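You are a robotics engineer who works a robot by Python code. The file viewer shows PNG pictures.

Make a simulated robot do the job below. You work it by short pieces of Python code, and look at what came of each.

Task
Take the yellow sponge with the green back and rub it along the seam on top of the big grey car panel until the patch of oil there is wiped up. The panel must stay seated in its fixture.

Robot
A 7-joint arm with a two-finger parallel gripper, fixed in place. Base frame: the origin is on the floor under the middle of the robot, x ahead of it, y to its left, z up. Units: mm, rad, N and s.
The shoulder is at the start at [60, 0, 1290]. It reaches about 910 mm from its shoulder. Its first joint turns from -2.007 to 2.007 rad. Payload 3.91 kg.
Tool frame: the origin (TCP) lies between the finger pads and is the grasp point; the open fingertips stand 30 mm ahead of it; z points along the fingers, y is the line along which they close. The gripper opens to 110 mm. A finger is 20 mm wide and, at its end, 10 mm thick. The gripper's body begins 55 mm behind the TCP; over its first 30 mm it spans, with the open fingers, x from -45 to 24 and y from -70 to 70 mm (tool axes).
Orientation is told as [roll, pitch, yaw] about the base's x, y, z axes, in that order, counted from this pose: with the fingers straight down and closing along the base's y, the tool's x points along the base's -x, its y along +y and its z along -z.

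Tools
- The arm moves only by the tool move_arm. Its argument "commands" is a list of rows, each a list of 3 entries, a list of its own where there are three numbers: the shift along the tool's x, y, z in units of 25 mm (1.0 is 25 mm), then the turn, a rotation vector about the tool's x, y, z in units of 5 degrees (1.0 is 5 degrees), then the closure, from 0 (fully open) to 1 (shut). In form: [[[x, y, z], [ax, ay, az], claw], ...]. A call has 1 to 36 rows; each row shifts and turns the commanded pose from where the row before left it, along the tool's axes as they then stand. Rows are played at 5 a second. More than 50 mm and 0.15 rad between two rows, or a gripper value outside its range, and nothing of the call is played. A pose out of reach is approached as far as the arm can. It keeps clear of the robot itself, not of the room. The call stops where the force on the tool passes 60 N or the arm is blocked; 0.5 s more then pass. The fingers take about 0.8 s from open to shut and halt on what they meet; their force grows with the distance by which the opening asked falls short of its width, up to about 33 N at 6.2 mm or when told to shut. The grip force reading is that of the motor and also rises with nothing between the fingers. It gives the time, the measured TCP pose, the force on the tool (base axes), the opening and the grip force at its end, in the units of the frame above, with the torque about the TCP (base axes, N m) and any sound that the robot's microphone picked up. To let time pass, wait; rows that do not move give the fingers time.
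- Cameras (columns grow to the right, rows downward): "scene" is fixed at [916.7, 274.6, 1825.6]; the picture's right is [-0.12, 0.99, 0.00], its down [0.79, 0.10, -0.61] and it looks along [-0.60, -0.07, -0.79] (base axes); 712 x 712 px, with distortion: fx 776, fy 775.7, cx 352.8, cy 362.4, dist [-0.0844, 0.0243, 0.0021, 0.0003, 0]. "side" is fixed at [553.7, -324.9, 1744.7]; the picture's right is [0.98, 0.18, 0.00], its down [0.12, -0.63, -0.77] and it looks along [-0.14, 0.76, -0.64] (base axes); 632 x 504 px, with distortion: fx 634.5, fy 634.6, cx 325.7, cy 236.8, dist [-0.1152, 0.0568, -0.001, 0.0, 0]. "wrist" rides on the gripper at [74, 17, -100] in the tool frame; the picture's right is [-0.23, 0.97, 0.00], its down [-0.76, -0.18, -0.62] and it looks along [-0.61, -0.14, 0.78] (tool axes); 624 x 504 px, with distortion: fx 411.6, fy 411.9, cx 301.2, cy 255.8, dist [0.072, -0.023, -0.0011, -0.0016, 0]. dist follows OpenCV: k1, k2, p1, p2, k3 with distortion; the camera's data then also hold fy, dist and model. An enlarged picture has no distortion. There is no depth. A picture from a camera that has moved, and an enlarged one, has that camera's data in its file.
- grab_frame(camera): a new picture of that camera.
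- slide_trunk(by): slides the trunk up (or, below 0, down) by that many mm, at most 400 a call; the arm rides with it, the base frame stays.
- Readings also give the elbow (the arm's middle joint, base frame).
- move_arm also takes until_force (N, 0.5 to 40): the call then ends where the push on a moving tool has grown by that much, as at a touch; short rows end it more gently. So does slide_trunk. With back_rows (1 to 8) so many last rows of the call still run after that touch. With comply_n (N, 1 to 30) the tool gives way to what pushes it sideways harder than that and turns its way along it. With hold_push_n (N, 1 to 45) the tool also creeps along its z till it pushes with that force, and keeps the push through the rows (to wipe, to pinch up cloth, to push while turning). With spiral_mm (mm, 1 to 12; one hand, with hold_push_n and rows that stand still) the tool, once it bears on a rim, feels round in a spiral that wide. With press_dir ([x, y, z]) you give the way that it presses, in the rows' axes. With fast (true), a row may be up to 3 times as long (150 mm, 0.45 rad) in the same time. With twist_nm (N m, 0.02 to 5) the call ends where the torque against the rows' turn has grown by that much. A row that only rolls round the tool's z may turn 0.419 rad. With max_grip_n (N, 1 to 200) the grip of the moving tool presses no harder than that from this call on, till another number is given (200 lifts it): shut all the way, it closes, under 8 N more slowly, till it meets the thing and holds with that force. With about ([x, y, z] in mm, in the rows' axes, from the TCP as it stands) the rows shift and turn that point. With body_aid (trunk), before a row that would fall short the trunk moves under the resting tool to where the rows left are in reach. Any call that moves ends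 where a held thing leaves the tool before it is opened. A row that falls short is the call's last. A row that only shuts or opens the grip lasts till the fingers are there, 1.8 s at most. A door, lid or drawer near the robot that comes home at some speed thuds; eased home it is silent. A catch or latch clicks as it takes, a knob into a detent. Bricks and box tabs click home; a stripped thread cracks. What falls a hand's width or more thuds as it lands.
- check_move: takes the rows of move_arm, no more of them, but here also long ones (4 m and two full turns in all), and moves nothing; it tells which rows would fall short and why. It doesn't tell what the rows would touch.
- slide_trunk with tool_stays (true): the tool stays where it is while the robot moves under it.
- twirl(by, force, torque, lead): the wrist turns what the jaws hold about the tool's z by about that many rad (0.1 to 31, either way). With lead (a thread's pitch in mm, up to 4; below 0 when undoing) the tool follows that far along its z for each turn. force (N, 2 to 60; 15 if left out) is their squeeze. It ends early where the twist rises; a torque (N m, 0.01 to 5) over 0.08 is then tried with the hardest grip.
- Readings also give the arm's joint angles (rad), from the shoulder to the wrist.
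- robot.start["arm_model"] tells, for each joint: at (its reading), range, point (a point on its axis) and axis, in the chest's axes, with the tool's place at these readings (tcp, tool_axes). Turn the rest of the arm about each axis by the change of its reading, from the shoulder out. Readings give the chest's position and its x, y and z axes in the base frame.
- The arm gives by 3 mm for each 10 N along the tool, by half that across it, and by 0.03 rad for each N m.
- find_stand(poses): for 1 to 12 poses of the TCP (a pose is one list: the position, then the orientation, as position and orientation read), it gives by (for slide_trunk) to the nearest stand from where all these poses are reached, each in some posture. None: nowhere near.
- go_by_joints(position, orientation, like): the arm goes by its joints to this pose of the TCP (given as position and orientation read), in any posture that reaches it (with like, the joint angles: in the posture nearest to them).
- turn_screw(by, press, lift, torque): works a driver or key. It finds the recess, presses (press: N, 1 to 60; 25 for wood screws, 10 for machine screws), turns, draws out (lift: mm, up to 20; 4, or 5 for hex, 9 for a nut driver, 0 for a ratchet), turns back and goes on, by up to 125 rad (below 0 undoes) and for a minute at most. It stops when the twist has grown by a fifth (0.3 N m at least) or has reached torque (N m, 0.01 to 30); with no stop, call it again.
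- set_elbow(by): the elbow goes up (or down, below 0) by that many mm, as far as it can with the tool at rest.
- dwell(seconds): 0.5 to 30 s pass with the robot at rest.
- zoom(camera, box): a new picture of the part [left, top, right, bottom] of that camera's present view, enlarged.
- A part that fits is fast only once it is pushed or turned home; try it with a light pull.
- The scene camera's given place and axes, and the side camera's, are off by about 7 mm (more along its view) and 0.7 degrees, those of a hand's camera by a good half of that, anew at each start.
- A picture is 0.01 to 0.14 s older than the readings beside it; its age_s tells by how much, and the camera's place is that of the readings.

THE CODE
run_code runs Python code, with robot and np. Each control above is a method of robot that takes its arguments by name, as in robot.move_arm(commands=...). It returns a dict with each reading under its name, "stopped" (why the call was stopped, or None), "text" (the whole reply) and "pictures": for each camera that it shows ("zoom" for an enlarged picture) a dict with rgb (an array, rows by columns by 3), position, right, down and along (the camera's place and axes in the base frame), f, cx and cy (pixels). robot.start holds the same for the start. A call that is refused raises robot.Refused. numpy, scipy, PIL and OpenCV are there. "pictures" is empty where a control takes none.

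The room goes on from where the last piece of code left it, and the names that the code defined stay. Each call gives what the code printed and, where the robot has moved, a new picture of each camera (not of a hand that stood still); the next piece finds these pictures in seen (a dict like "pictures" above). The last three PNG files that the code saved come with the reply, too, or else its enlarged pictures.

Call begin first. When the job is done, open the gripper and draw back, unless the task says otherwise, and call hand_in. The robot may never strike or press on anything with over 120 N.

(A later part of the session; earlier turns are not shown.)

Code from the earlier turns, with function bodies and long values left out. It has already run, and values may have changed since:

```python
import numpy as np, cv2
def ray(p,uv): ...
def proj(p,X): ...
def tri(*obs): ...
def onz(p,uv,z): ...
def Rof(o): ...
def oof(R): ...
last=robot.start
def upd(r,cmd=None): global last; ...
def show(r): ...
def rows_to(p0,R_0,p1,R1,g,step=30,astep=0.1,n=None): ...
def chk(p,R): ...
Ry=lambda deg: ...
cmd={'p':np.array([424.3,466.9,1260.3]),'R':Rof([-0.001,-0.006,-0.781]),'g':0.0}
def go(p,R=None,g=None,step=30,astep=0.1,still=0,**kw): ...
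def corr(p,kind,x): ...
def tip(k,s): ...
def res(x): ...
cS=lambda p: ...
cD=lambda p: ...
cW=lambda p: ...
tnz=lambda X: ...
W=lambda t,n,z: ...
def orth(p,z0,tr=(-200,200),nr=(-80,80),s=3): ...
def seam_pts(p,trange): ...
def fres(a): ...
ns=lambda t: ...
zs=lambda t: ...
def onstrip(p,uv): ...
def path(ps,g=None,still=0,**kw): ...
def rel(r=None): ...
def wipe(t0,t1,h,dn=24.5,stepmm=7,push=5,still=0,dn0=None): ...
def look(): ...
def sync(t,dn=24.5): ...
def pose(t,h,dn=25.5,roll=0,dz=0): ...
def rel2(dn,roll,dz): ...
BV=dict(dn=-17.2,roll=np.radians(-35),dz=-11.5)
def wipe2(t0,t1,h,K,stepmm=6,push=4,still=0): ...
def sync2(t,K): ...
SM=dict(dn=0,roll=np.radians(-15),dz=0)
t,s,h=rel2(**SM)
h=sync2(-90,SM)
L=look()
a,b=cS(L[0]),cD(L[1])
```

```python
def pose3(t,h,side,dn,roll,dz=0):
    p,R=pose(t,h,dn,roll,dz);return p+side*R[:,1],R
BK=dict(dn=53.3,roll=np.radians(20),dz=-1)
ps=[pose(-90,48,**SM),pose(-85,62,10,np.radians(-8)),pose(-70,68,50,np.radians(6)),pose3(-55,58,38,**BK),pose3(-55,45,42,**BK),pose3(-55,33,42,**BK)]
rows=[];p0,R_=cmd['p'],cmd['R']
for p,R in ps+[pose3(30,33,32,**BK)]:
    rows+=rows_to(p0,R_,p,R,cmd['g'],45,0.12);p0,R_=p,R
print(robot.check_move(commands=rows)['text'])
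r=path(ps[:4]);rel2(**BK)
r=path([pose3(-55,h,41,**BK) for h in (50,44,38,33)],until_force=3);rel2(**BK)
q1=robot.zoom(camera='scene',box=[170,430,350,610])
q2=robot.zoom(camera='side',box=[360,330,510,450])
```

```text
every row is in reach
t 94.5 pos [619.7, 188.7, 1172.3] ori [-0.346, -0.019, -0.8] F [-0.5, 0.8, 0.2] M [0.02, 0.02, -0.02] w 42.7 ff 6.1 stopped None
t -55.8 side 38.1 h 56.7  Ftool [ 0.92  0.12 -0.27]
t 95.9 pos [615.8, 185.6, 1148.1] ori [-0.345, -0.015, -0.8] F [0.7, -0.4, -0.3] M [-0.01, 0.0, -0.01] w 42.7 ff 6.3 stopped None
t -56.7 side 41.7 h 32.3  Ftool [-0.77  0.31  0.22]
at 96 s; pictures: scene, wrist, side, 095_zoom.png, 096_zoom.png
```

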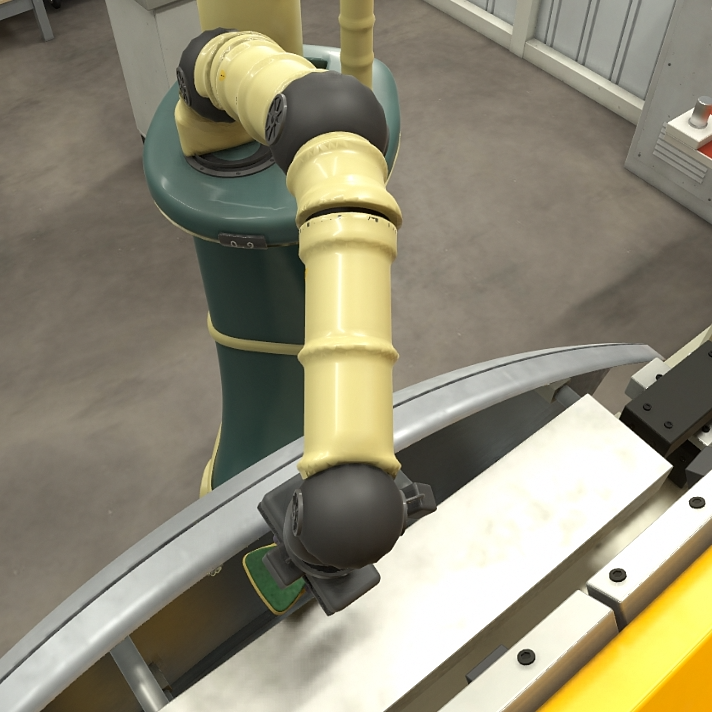

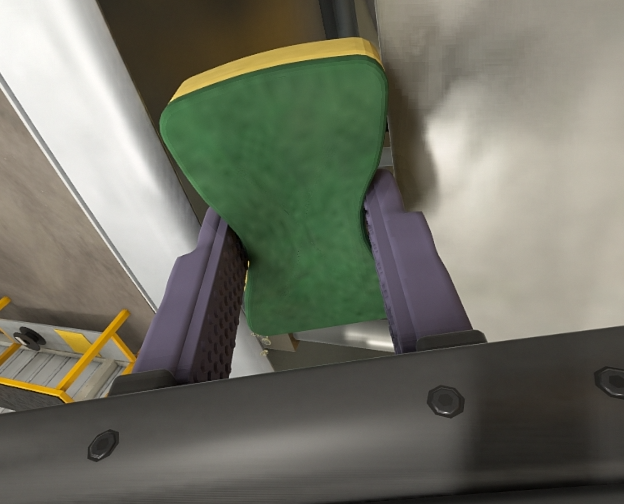

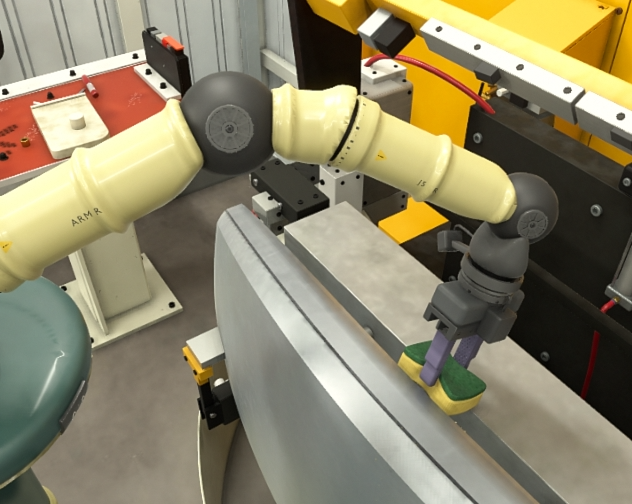

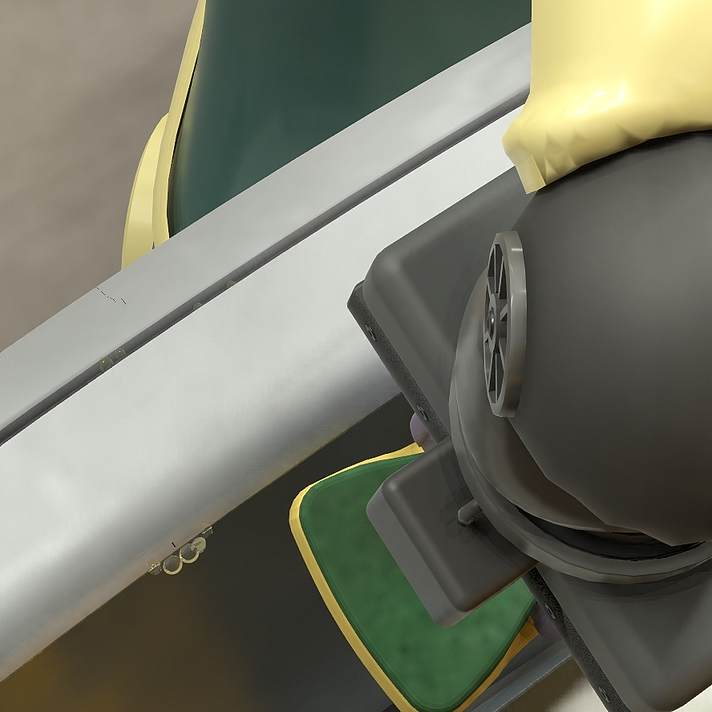

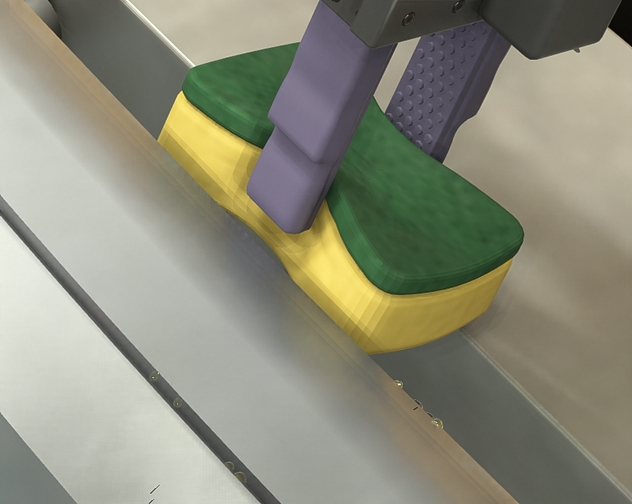

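```python
r=path([pose3(-55,34.5,s,**BK) for s in (38,35,33,31,30)],until_force=2.5);t,s,h=rel2(**BK)
if not r['stopped']:
    r=path([pose3(t,34.5,30,**BK) for t in np.arange(-51,10,4)],until_force=4);rel2(**BK)
if not r['stopped']:
    r=path([pose3(t,34.5,30,**BK) for t in np.arange(5,-56,-4)],until_force=4);rel2(**BK)
q1=robot.zoom(camera='scene',box=[170,490,300,620])
q2=robot.zoom(camera='side',box=[360,330,510,450])
```

```text
t 97.2 pos [610.6, 177.1, 1152.8] ori [-0.344, -0.015, -0.8] F [2.2, 1.2, -0.3] M [0.07, 0.0, 0.02] w 42.7 ff 6.2 stopped None
t -54.1 side 31.0 h 33.3  Ftool [-0.68  2.37 -0.53]
t 100.8 pos [653.9, 135.7, 1152.0] ori [-0.344, 0.009, -0.766] F [0.7, 2.0, -1.4] M [0.08, -0.02, -0.03] w 42.7 ff 6.2 stopped None
t 8.5 side 32.1 h 32.9  Ftool [0.86 2.3  0.66]
t 104.5 pos [611.0, 176.8, 1153.3] ori [-0.345, -0.006, -0.795] F [2.0, 0.7, -0.9] M [0.03, -0.06, 0.05] w 42.7 ff 6.4 stopped None
t -53.6 side 30.9 h 33.8  Ftool [-0.89  2.11  0.2 ]
at 105 s; pictures: scene, wrist, side, 101_zoom.png, 102_zoom.png
```

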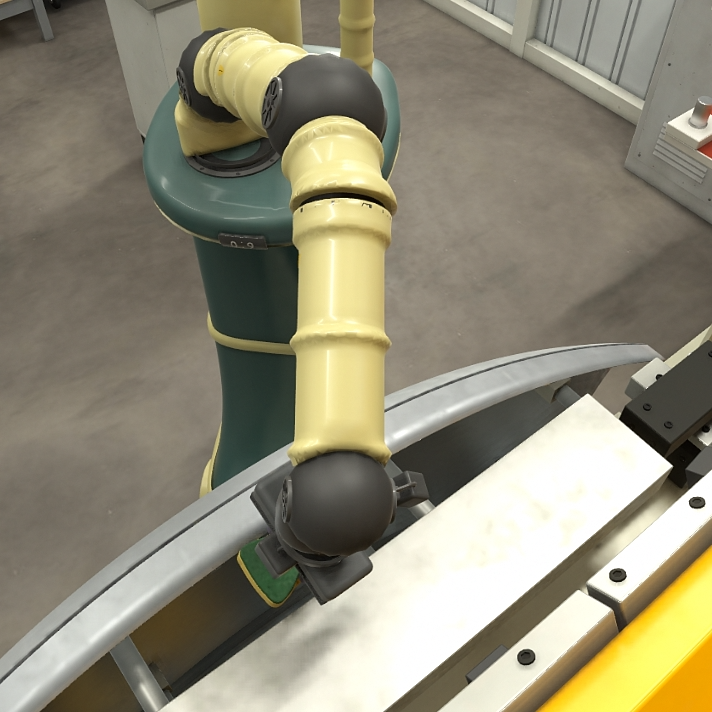

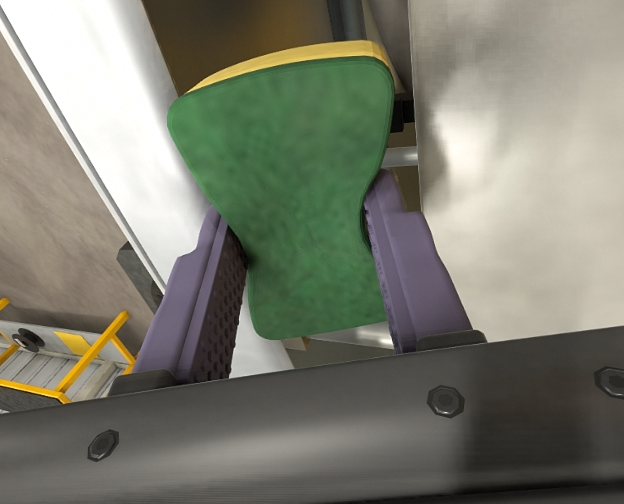

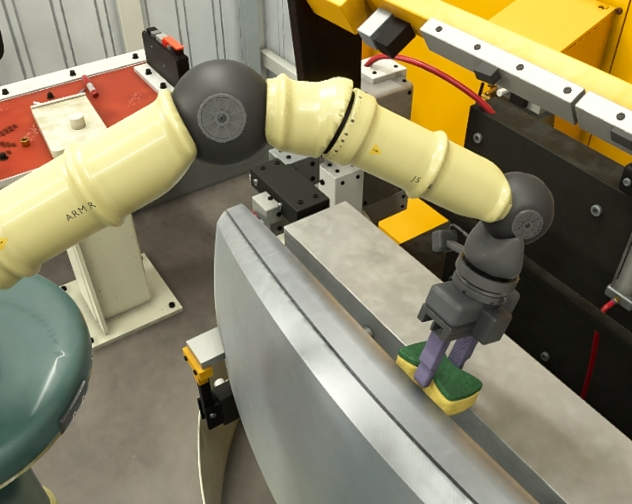

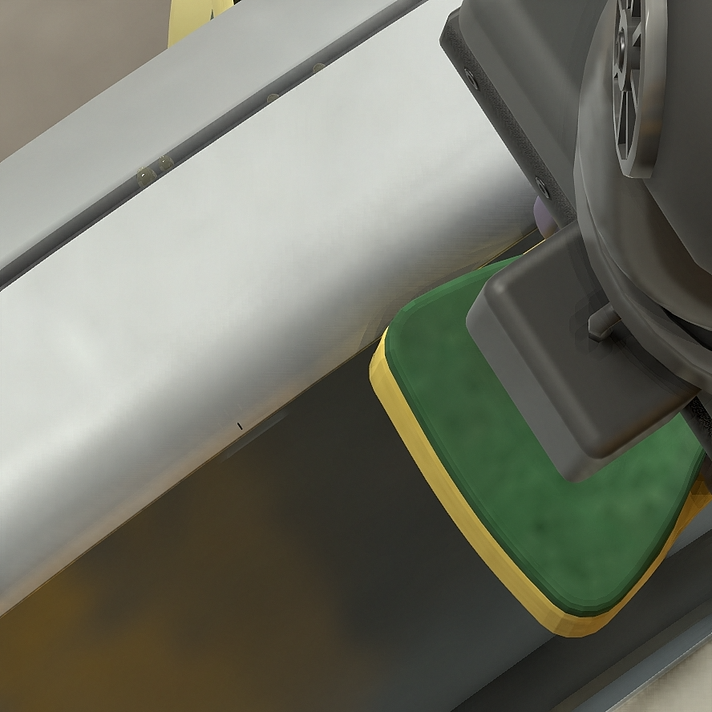

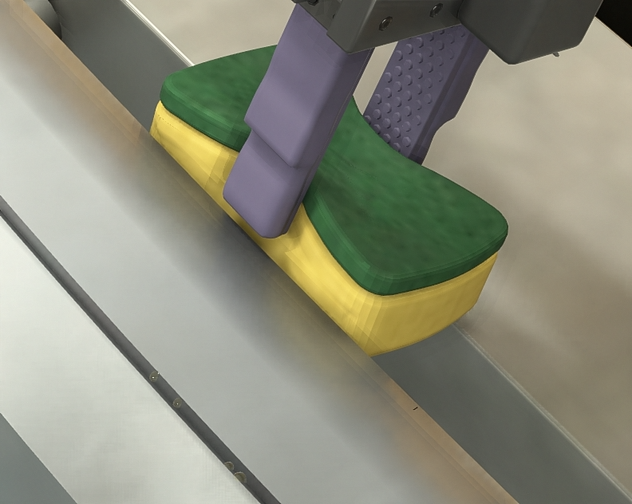

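```python
GV=dict(dn=0,roll=np.radians(22),dz=0)
r=path([pose3(-55,34.5,40,**BK),pose3(-55,50,40,**BK),pose3(-58,68,30,**BK),pose3(-80,62,-31,**GV),pose3(-80,50,-31,**GV)]);rel2(**GV)
r=path([pose3(-80,h,-31,**GV) for h in (47,44,42,40,38,36.5)],until_force=2.5);t,s,h=rel2(**GV)
q2=robot.zoom(camera='side',box=[335,345,465,450])
q1=robot.zoom(camera='scene',box=[180,440,310,570])
```

```text
t 106.4 pos [519.6, 122.2, 1189.5] ori [-0.381, -0.024, -0.814] F [-0.7, -0.5, 0.5] M [-0.01, -0.03, 0.02] w 42.7 ff 6.4 stopped None
t -77.6 side -30.3 h 49.1  Ftool [ 0.11 -0.98 -0.15]
t 107.8 pos [512.6, 120.3, 1177.4] ori [-0.381, -0.024, -0.814] F [-0.7, 0.7, 1.0] M [0.01, 0.02, 0.0] w 42.7 ff 6.8 stopped None
t -81.2 side -31.7 h 35.5  Ftool [ 0.97 -0.4  -0.94]
at 108 s; pictures: scene, wrist, side, 106_zoom.png, 107_zoom.png
```

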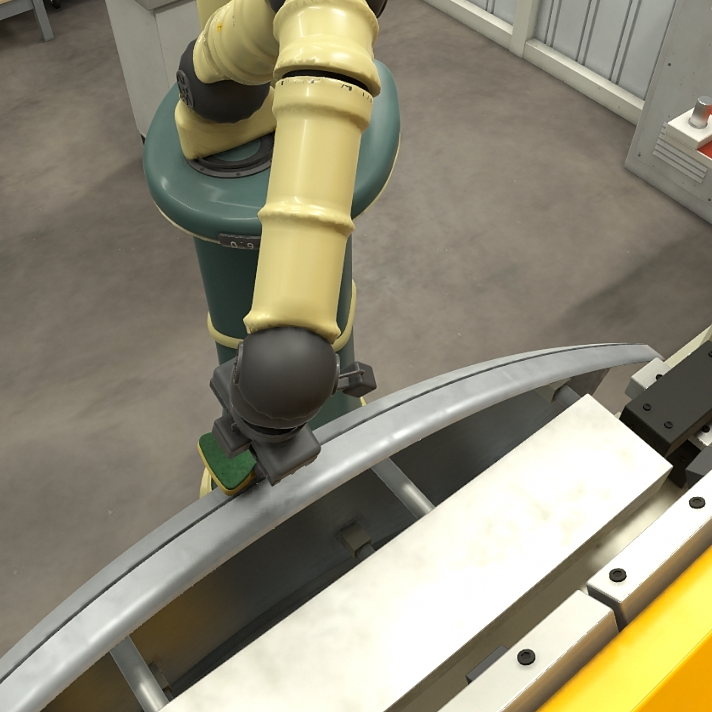

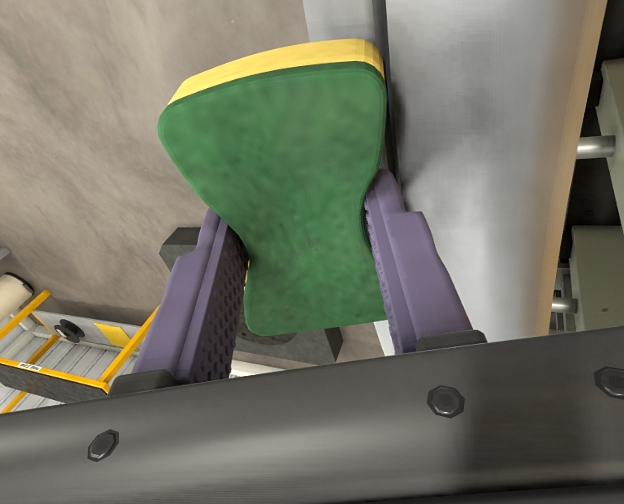

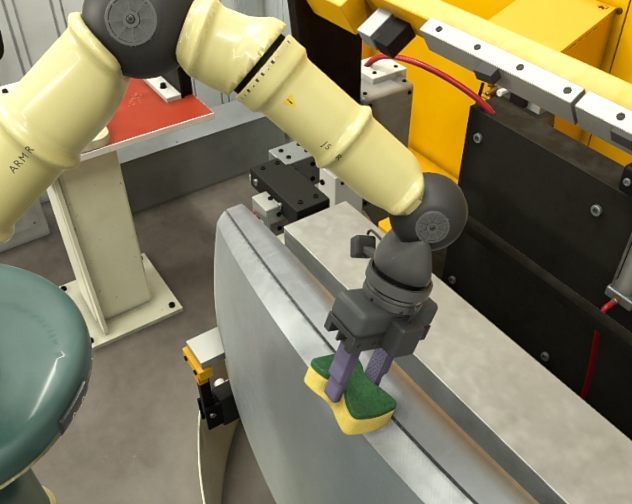

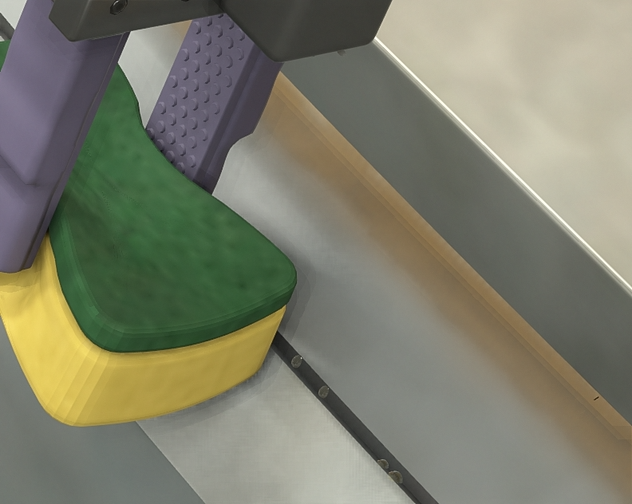

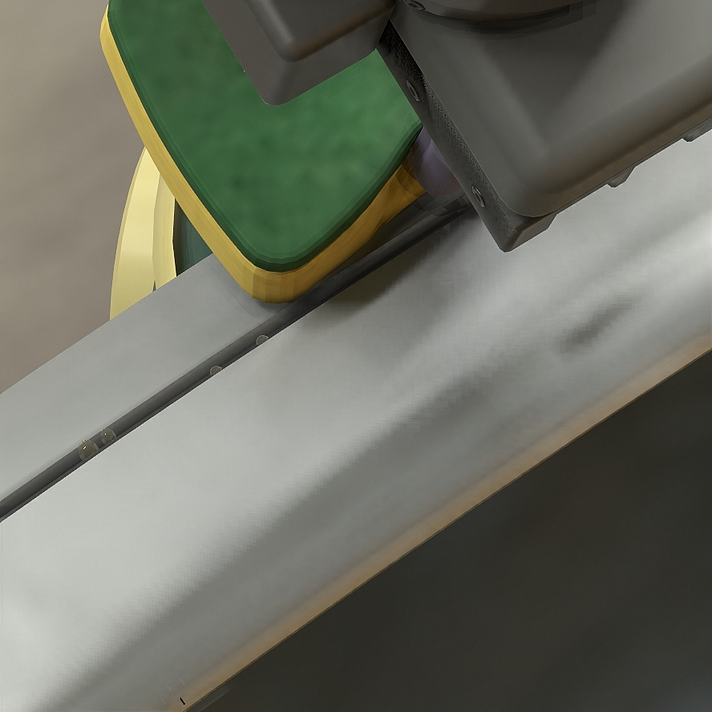

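```python
r=path([pose3(-80,43,-31,**GV),pose3(-80,43,-26,**GV)]+[pose3(-80,h,-26,**GV) for h in (41,39,37.5)],until_force=3);t,s,h=rel2(**GV)
q1=robot.zoom(camera='scene',box=[180,440,310,570])
if not r['stopped']:
    r=path([pose3(t,37.5,-26,**GV) for t in np.arange(-77,-20,3)],until_force=4);rel2(**GV)
if not r['stopped']:
    r=path([pose3(t,37.5,-26,**GV) for t in np.arange(-26,-84,-3)],until_force=4);rel2(**GV)
q2=robot.zoom(camera='side',box=[335,360,465,465])
q1=robot.zoom(camera='scene',box=[180,440,310,570])
```

```text
t 109.2 pos [517.7, 123.7, 1175.4] ori [-0.381, -0.024, -0.814] F [-1.1, -0.8, 1.9] M [0.04, 0.02, 0.03] w 42.7 ff 6.2 stopped None
t -80.2 side -25.3 h 35.9  Ftool [ 0.14 -1.96 -1.26]
t 113.5 pos [558.3, 82.4, 1176.3] ori [-0.379, 0.002, -0.787] F [-0.7, 0.7, 1.8] M [0.03, -0.01, 0.01] w 42.7 ff 6.4 stopped None
t -23.5 side -25.4 h 36.1  Ftool [ 0.99 -0.67 -1.67]
t 118.0 pos [515.5, 125.7, 1175.2] ori [-0.377, -0.022, -0.815] F [0.3, -0.6, 1.6] M [-0.02, -0.04, 0.0] w 42.7 ff 6.0 stopped None
t -83.1 side -25.5 h 35.7  Ftool [-0.68 -0.78 -1.4 ]
at 118 s; pictures: scene, wrist, side, 110_zoom.png, 113_zoom.png, 114_zoom.png
```

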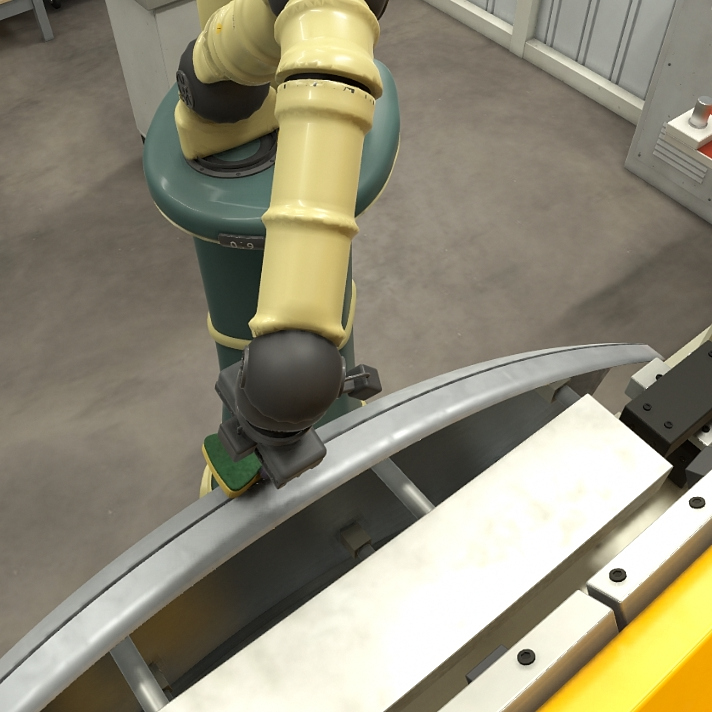

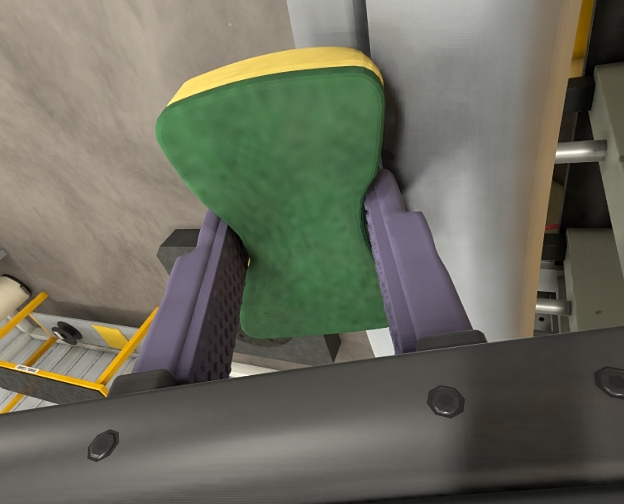

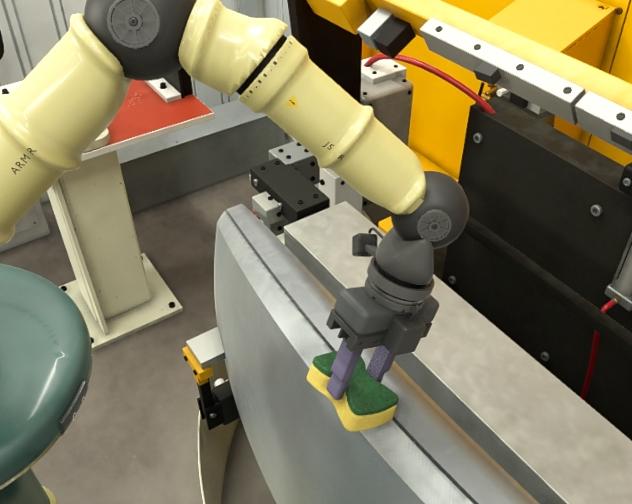

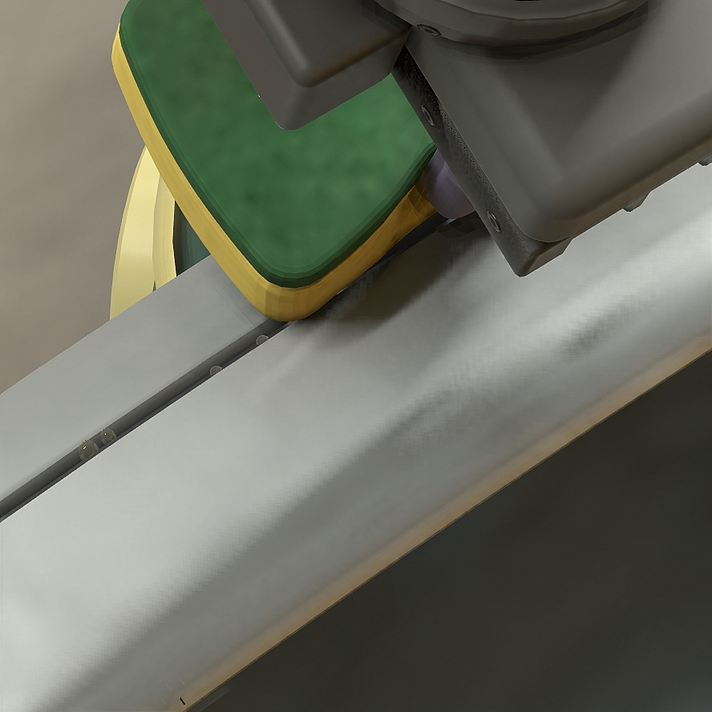

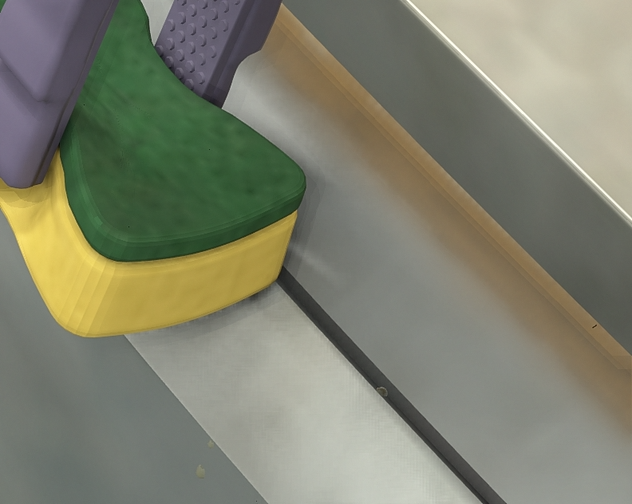

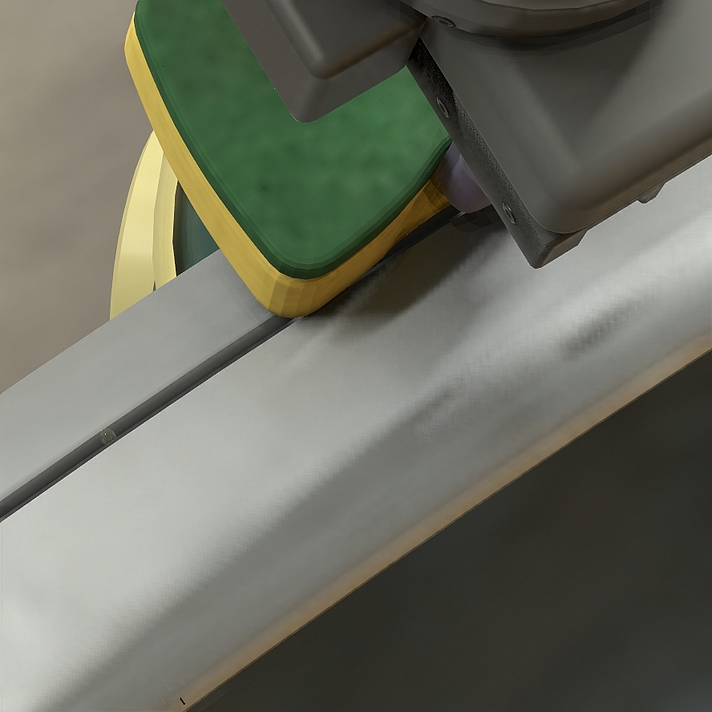

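```python
r=path([pose3(t,36.5,-27.5,**GV) for t in list(np.arange(-77,-50,6))+list(np.arange(-48,56,3.5))],until_force=4);rel2(**GV)
if not r['stopped']:
    r=path([pose3(t,36.5,-28.5,**GV) for t in list(np.arange(50,-50,-3.5))+list(np.arange(-54,-85,-6))],until_force=4);rel2(**GV)
q2=robot.zoom(camera='side',box=[335,360,465,465])
q1=robot.zoom(camera='scene',box=[130,470,270,610])
```

```text
t 125.5 pos [612.6, 26.4, 1175.7] ori [-0.378, 0.029, -0.742] F [-1.0, -0.2, 1.4] M [-0.01, 0.0, 0.0] w 42.7 ff 5.8 stopped None
t 52.5 side -28.7 h 35.3  Ftool [ 0.65 -1.28 -0.97]
t 133.2 pos [512.3, 125.4, 1175.4] ori [-0.384, -0.026, -0.811] F [-0.7, 0.0, 1.4] M [0.01, -0.04, 0.01] w 42.7 ff 6.4 stopped None
t -85.0 side -27.9 h 35.0  Ftool [ 0.45 -1.   -1.12]
at 133 s; pictures: scene, wrist, side, 118_zoom.png, 119_zoom.png
```

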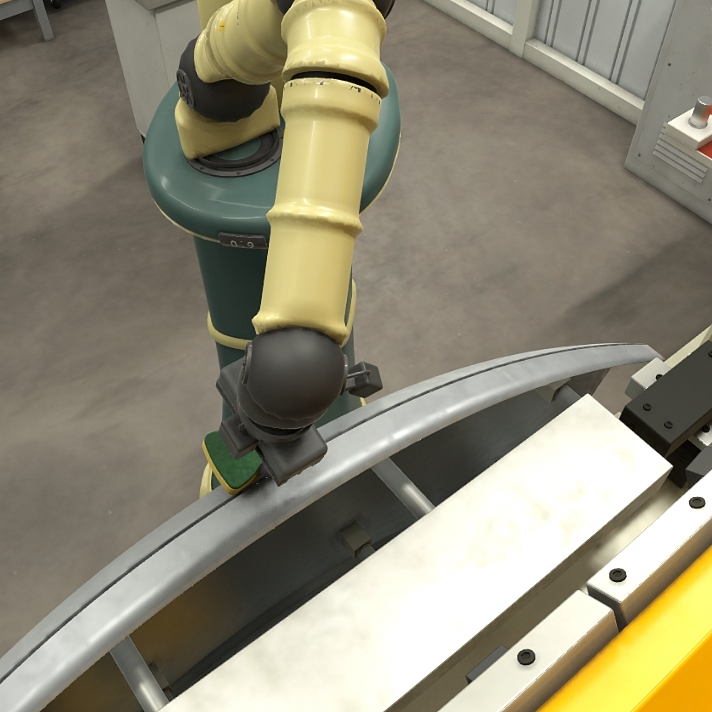

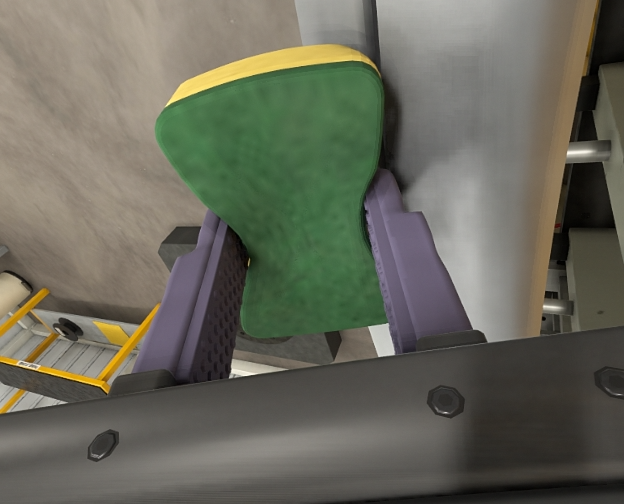

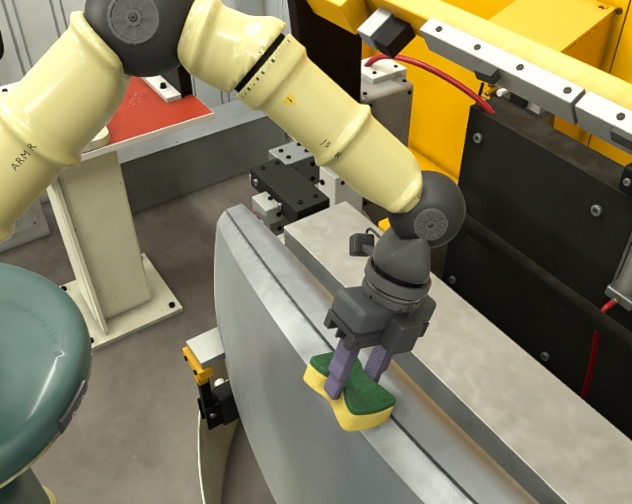

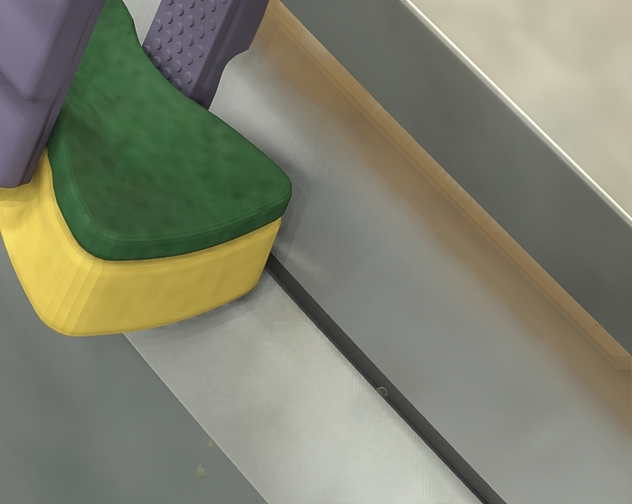

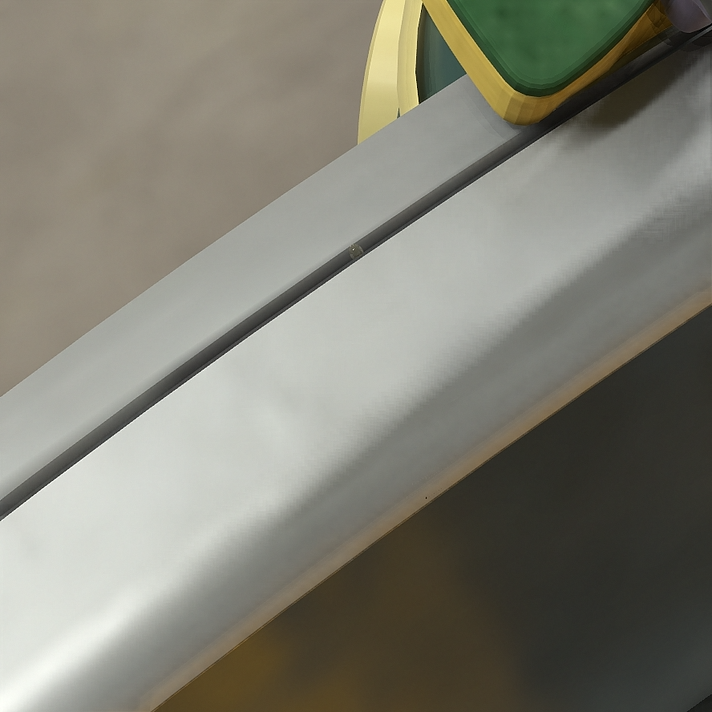

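```python
ps=[pose3(-80,40,-26,**GV)]+[pose3(t,38,-25,**GV) for t in (-72,-64,-56,-50)]
ps+=[pose3(t,37,-25,**GV) for t in np.arange(-46,-25,2)]+[pose3(t,37.3,-24,**GV) for t in np.arange(-27,-50,-2)]
r=path(ps,until_force=5);rel2(**GV)
if not r['stopped']:
    ps=[pose3(t,36.5,-26,**GV) for t in np.arange(-46,-25,2)]+[pose3(t,37,-25,**GV) for t in np.arange(-27,-50,-2)]+[pose3(t,40,-25.5,**GV) for t in (-55,-62,-70)]
    r=path(ps,until_force=5);rel2(**GV)
q2=robot.zoom(camera='side',box=[335,360,465,465])
q1=robot.zoom(camera='scene',box=[130,470,270,610])
```

```text
t 139.6 pos [540.3, 101.5, 1176.7] ori [-0.377, -0.009, -0.794] F [0.4, -1.6, 3.2] M [-0.02, -0.02, -0.01] w 42.7 ff 6.5 stopped None
t -49.2 side -24.9 h 36.9  Ftool [-1.45 -1.97 -2.64]
t 145.5 pos [525.4, 115.2, 1178.5] ori [-0.385, -0.016, -0.8] F [-0.3, -1.3, 2.2] M [0.01, 0.01, 0.03] w 42.7 ff 6.3 stopped None
t -68.9 side -26.7 h 38.4  Ftool [-0.77 -1.86 -1.61]
at 145 s; pictures: scene, wrist, side, 123_zoom.png, 124_zoom.png
```

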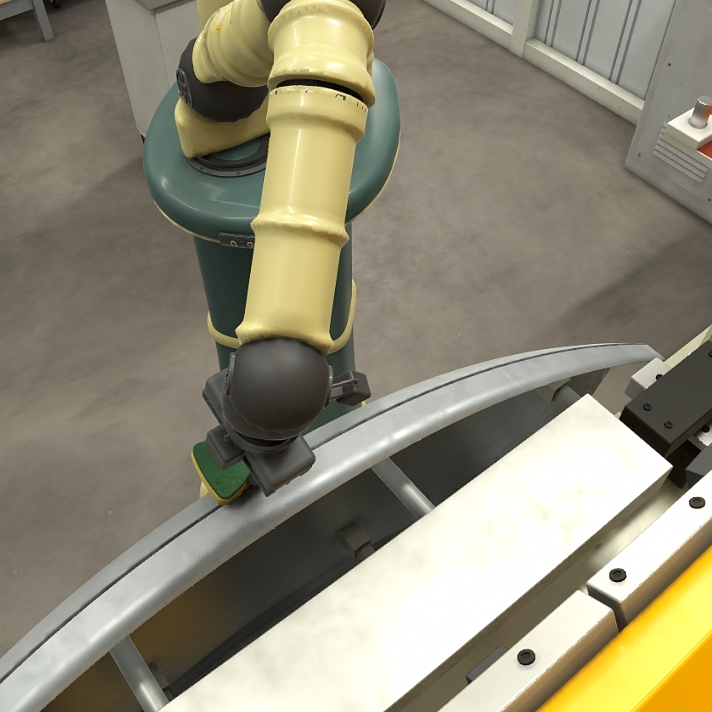

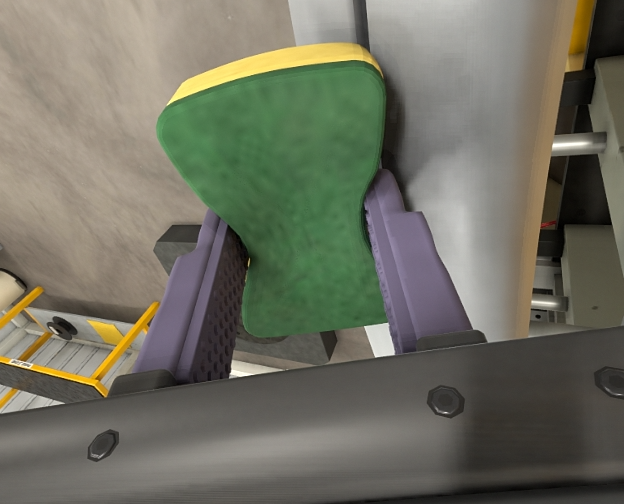

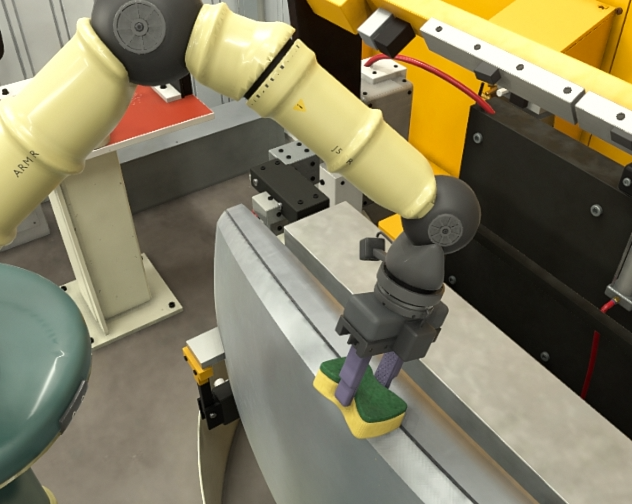

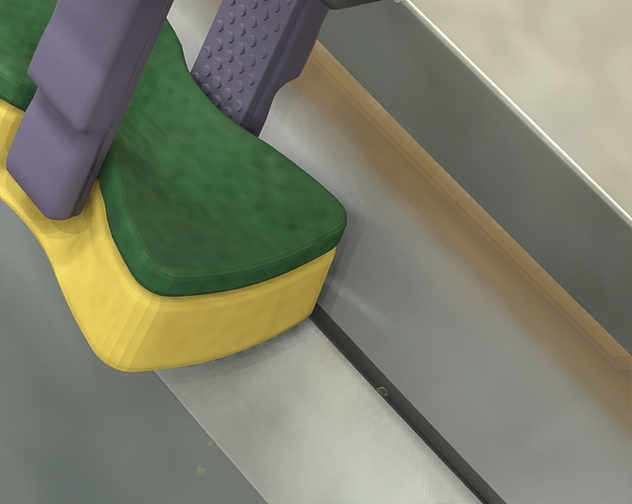

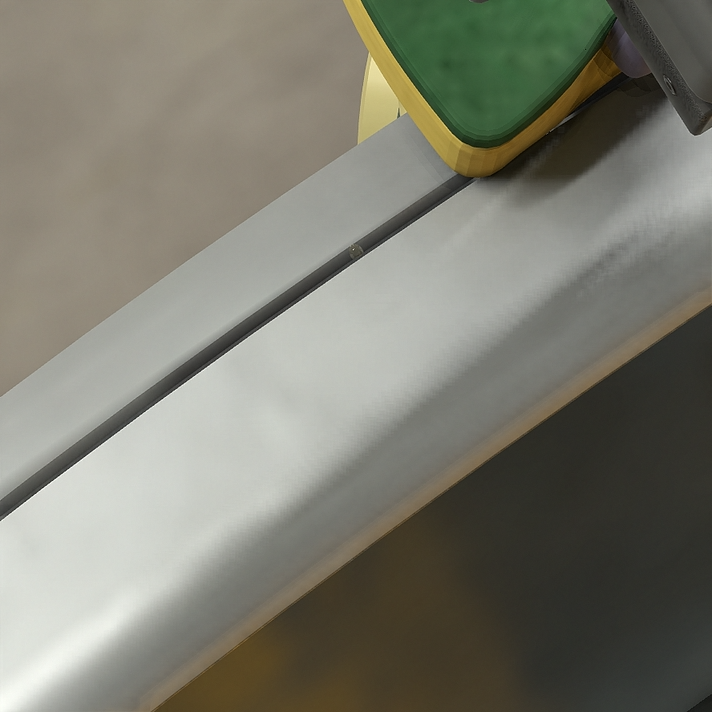

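```python
r=path([pose3(-70,52,-26,**GV),pose3(-60,80,-15,0,np.radians(10)),pose3(-20,110,0,-10,np.radians(-10)),pose3(40,100,0,-40,np.radians(-25))],still=2)
print(r['elbow'],r['joint angles'])
q1=robot.zoom(camera='wrist',box=[0,0,312,252])
q2=robot.zoom(camera='wrist',box=[160,0,472,252])
```

```text
t 148.0 pos [557.0, -17.7, 1220.1] ori [0.444, 0.026, -0.749] F [0.2, -0.3, -0.6] M [0.0, 0.0, 0.01] w 42.7 ff 6.6 stopped None
[279.2, -21.5, 1615.0] [0.066, 0.497, -0.164, 1.934, 0.815, 0.663, -0.093]
at 148 s; pictures: scene, wrist, side, 127_zoom.png, 128_zoom.png
```

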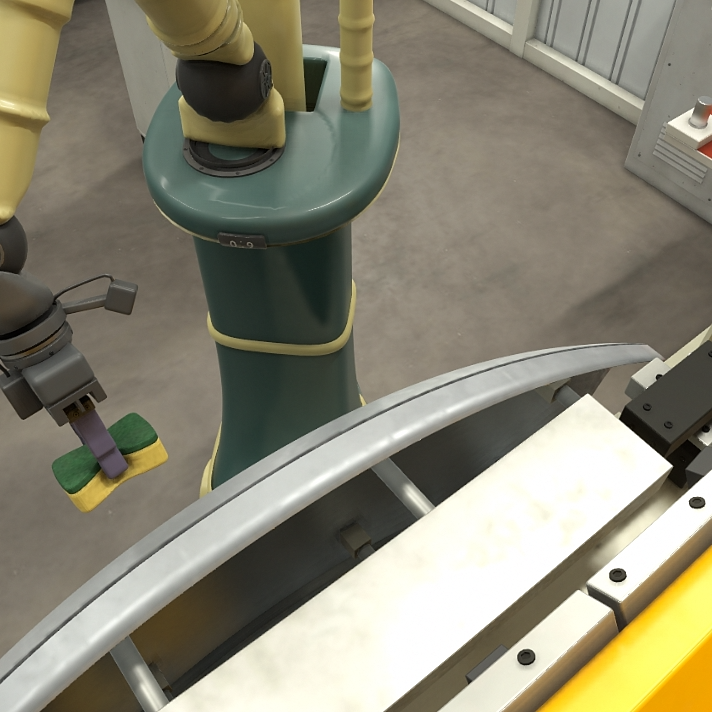

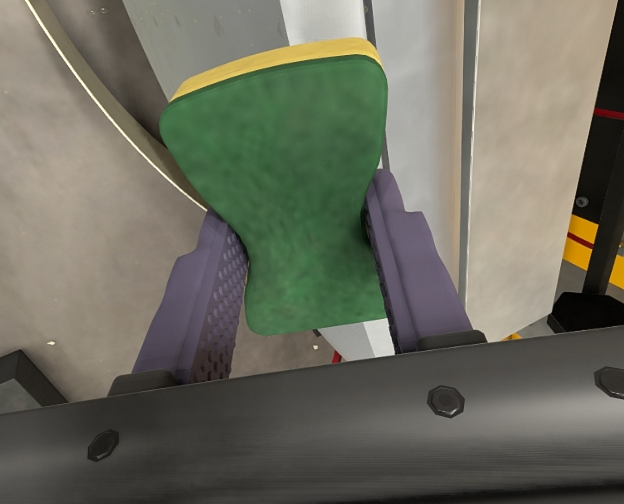

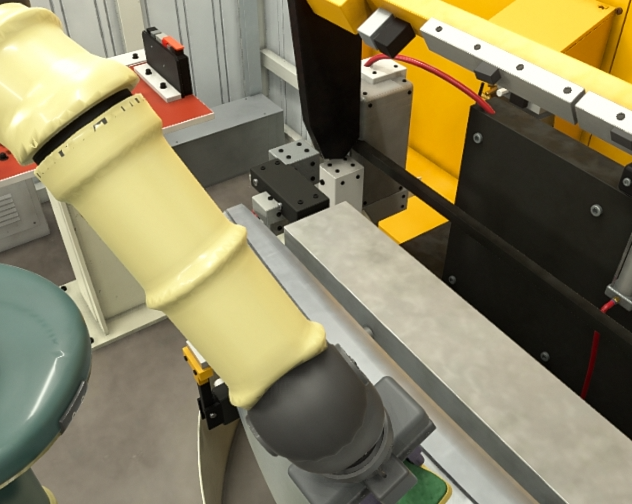

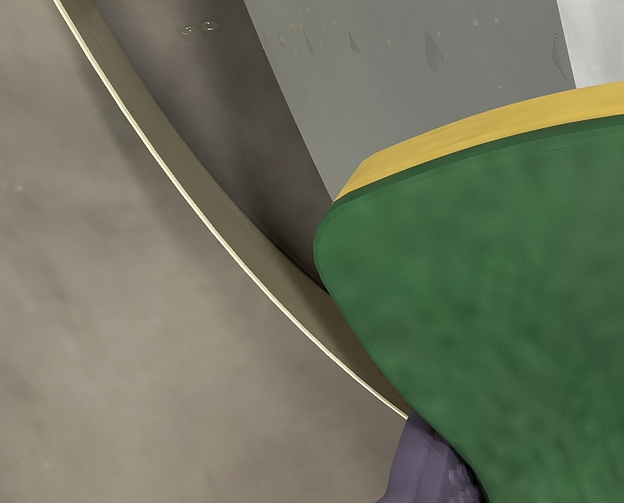

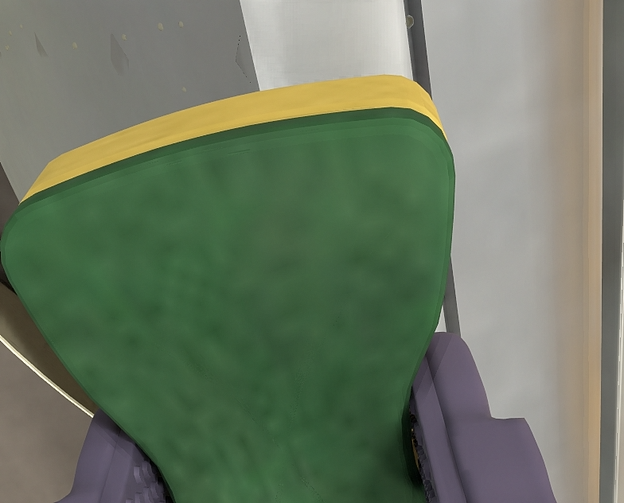

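```python
r=path([pose3(10,90,0,-80,np.radians(-25)),pose3(-5,60,0,-130,np.radians(-20))],still=2)
print(r['elbow'],r['joint angles'])
q1=robot.zoom(camera='wrist',box=[100,0,412,252])
q2=robot.zoom(camera='wrist',box=[312,0,624,252])
```

```text
t 149.5 pos [475.2, -29.6, 1187.9] ori [0.352, 0.006, -0.77] F [0.7, -0.2, 0.4] M [-0.02, 0.02, -0.01] w 42.7 ff 6.5 stopped None
[249.1, -19.7, 1631.2] [0.075, 0.415, -0.178, 2.215, 0.88, 0.497, -0.241]
at 149 s; pictures: scene, wrist, side, 131_zoom.png, 132_zoom.png
```

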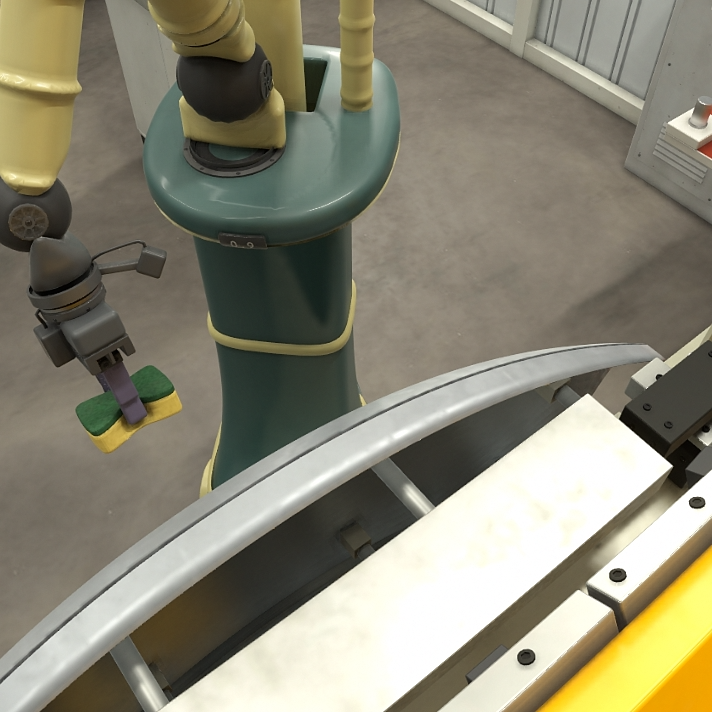

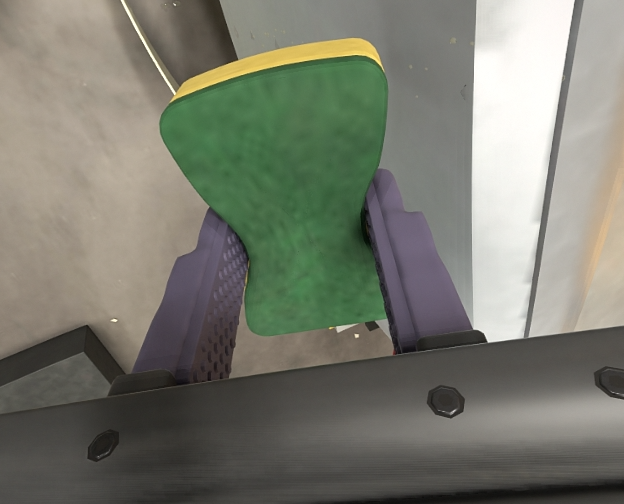

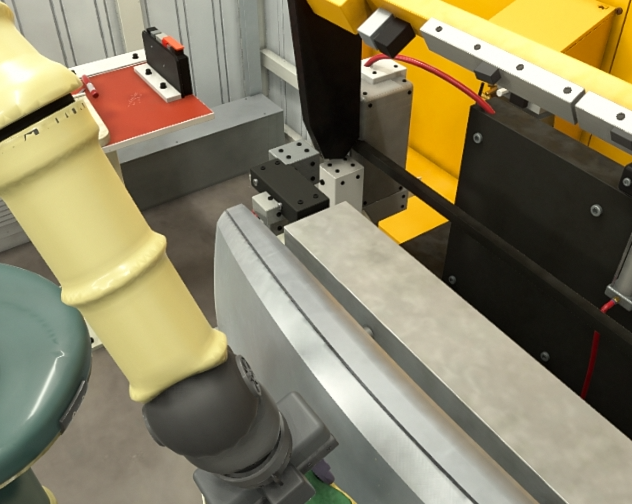

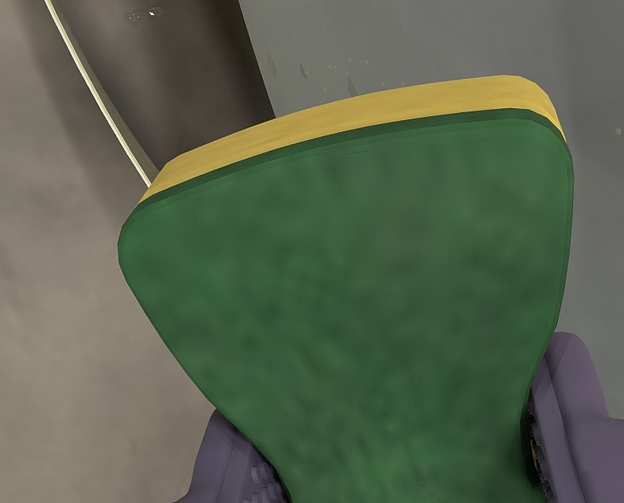

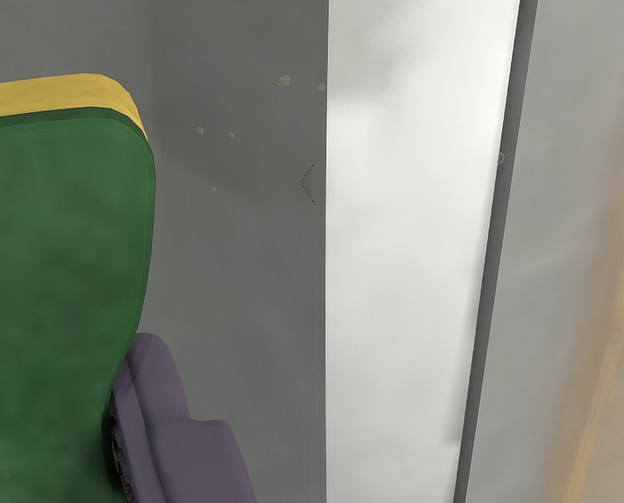

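```python
r=path([pose3(-55,60,0,-130,np.radians(-20))],still=2)
f1=robot.zoom(camera='wrist',box=[130,0,280,121])['pictures']['zoom']
r=path([pose3(20,60,0,-130,np.radians(-20))],still=2)
```

```text
t 150.3 pos [435.4, 7.5, 1186.3] ori [0.348, -0.016, -0.798] F [0.3, -0.5, -0.4] M [0.02, 0.03, 0.03] w 42.7 ff 6.3 stopped None
t 151.3 pos [495.1, -50.5, 1186.2] ori [0.356, 0.021, -0.759] F [-0.2, 0.3, -0.3] M [-0.04, -0.01, 0.03] w 42.7 ff 6.1 stopped None
at 151 s; pictures: scene, wrist, side, 135_zoom.png
```

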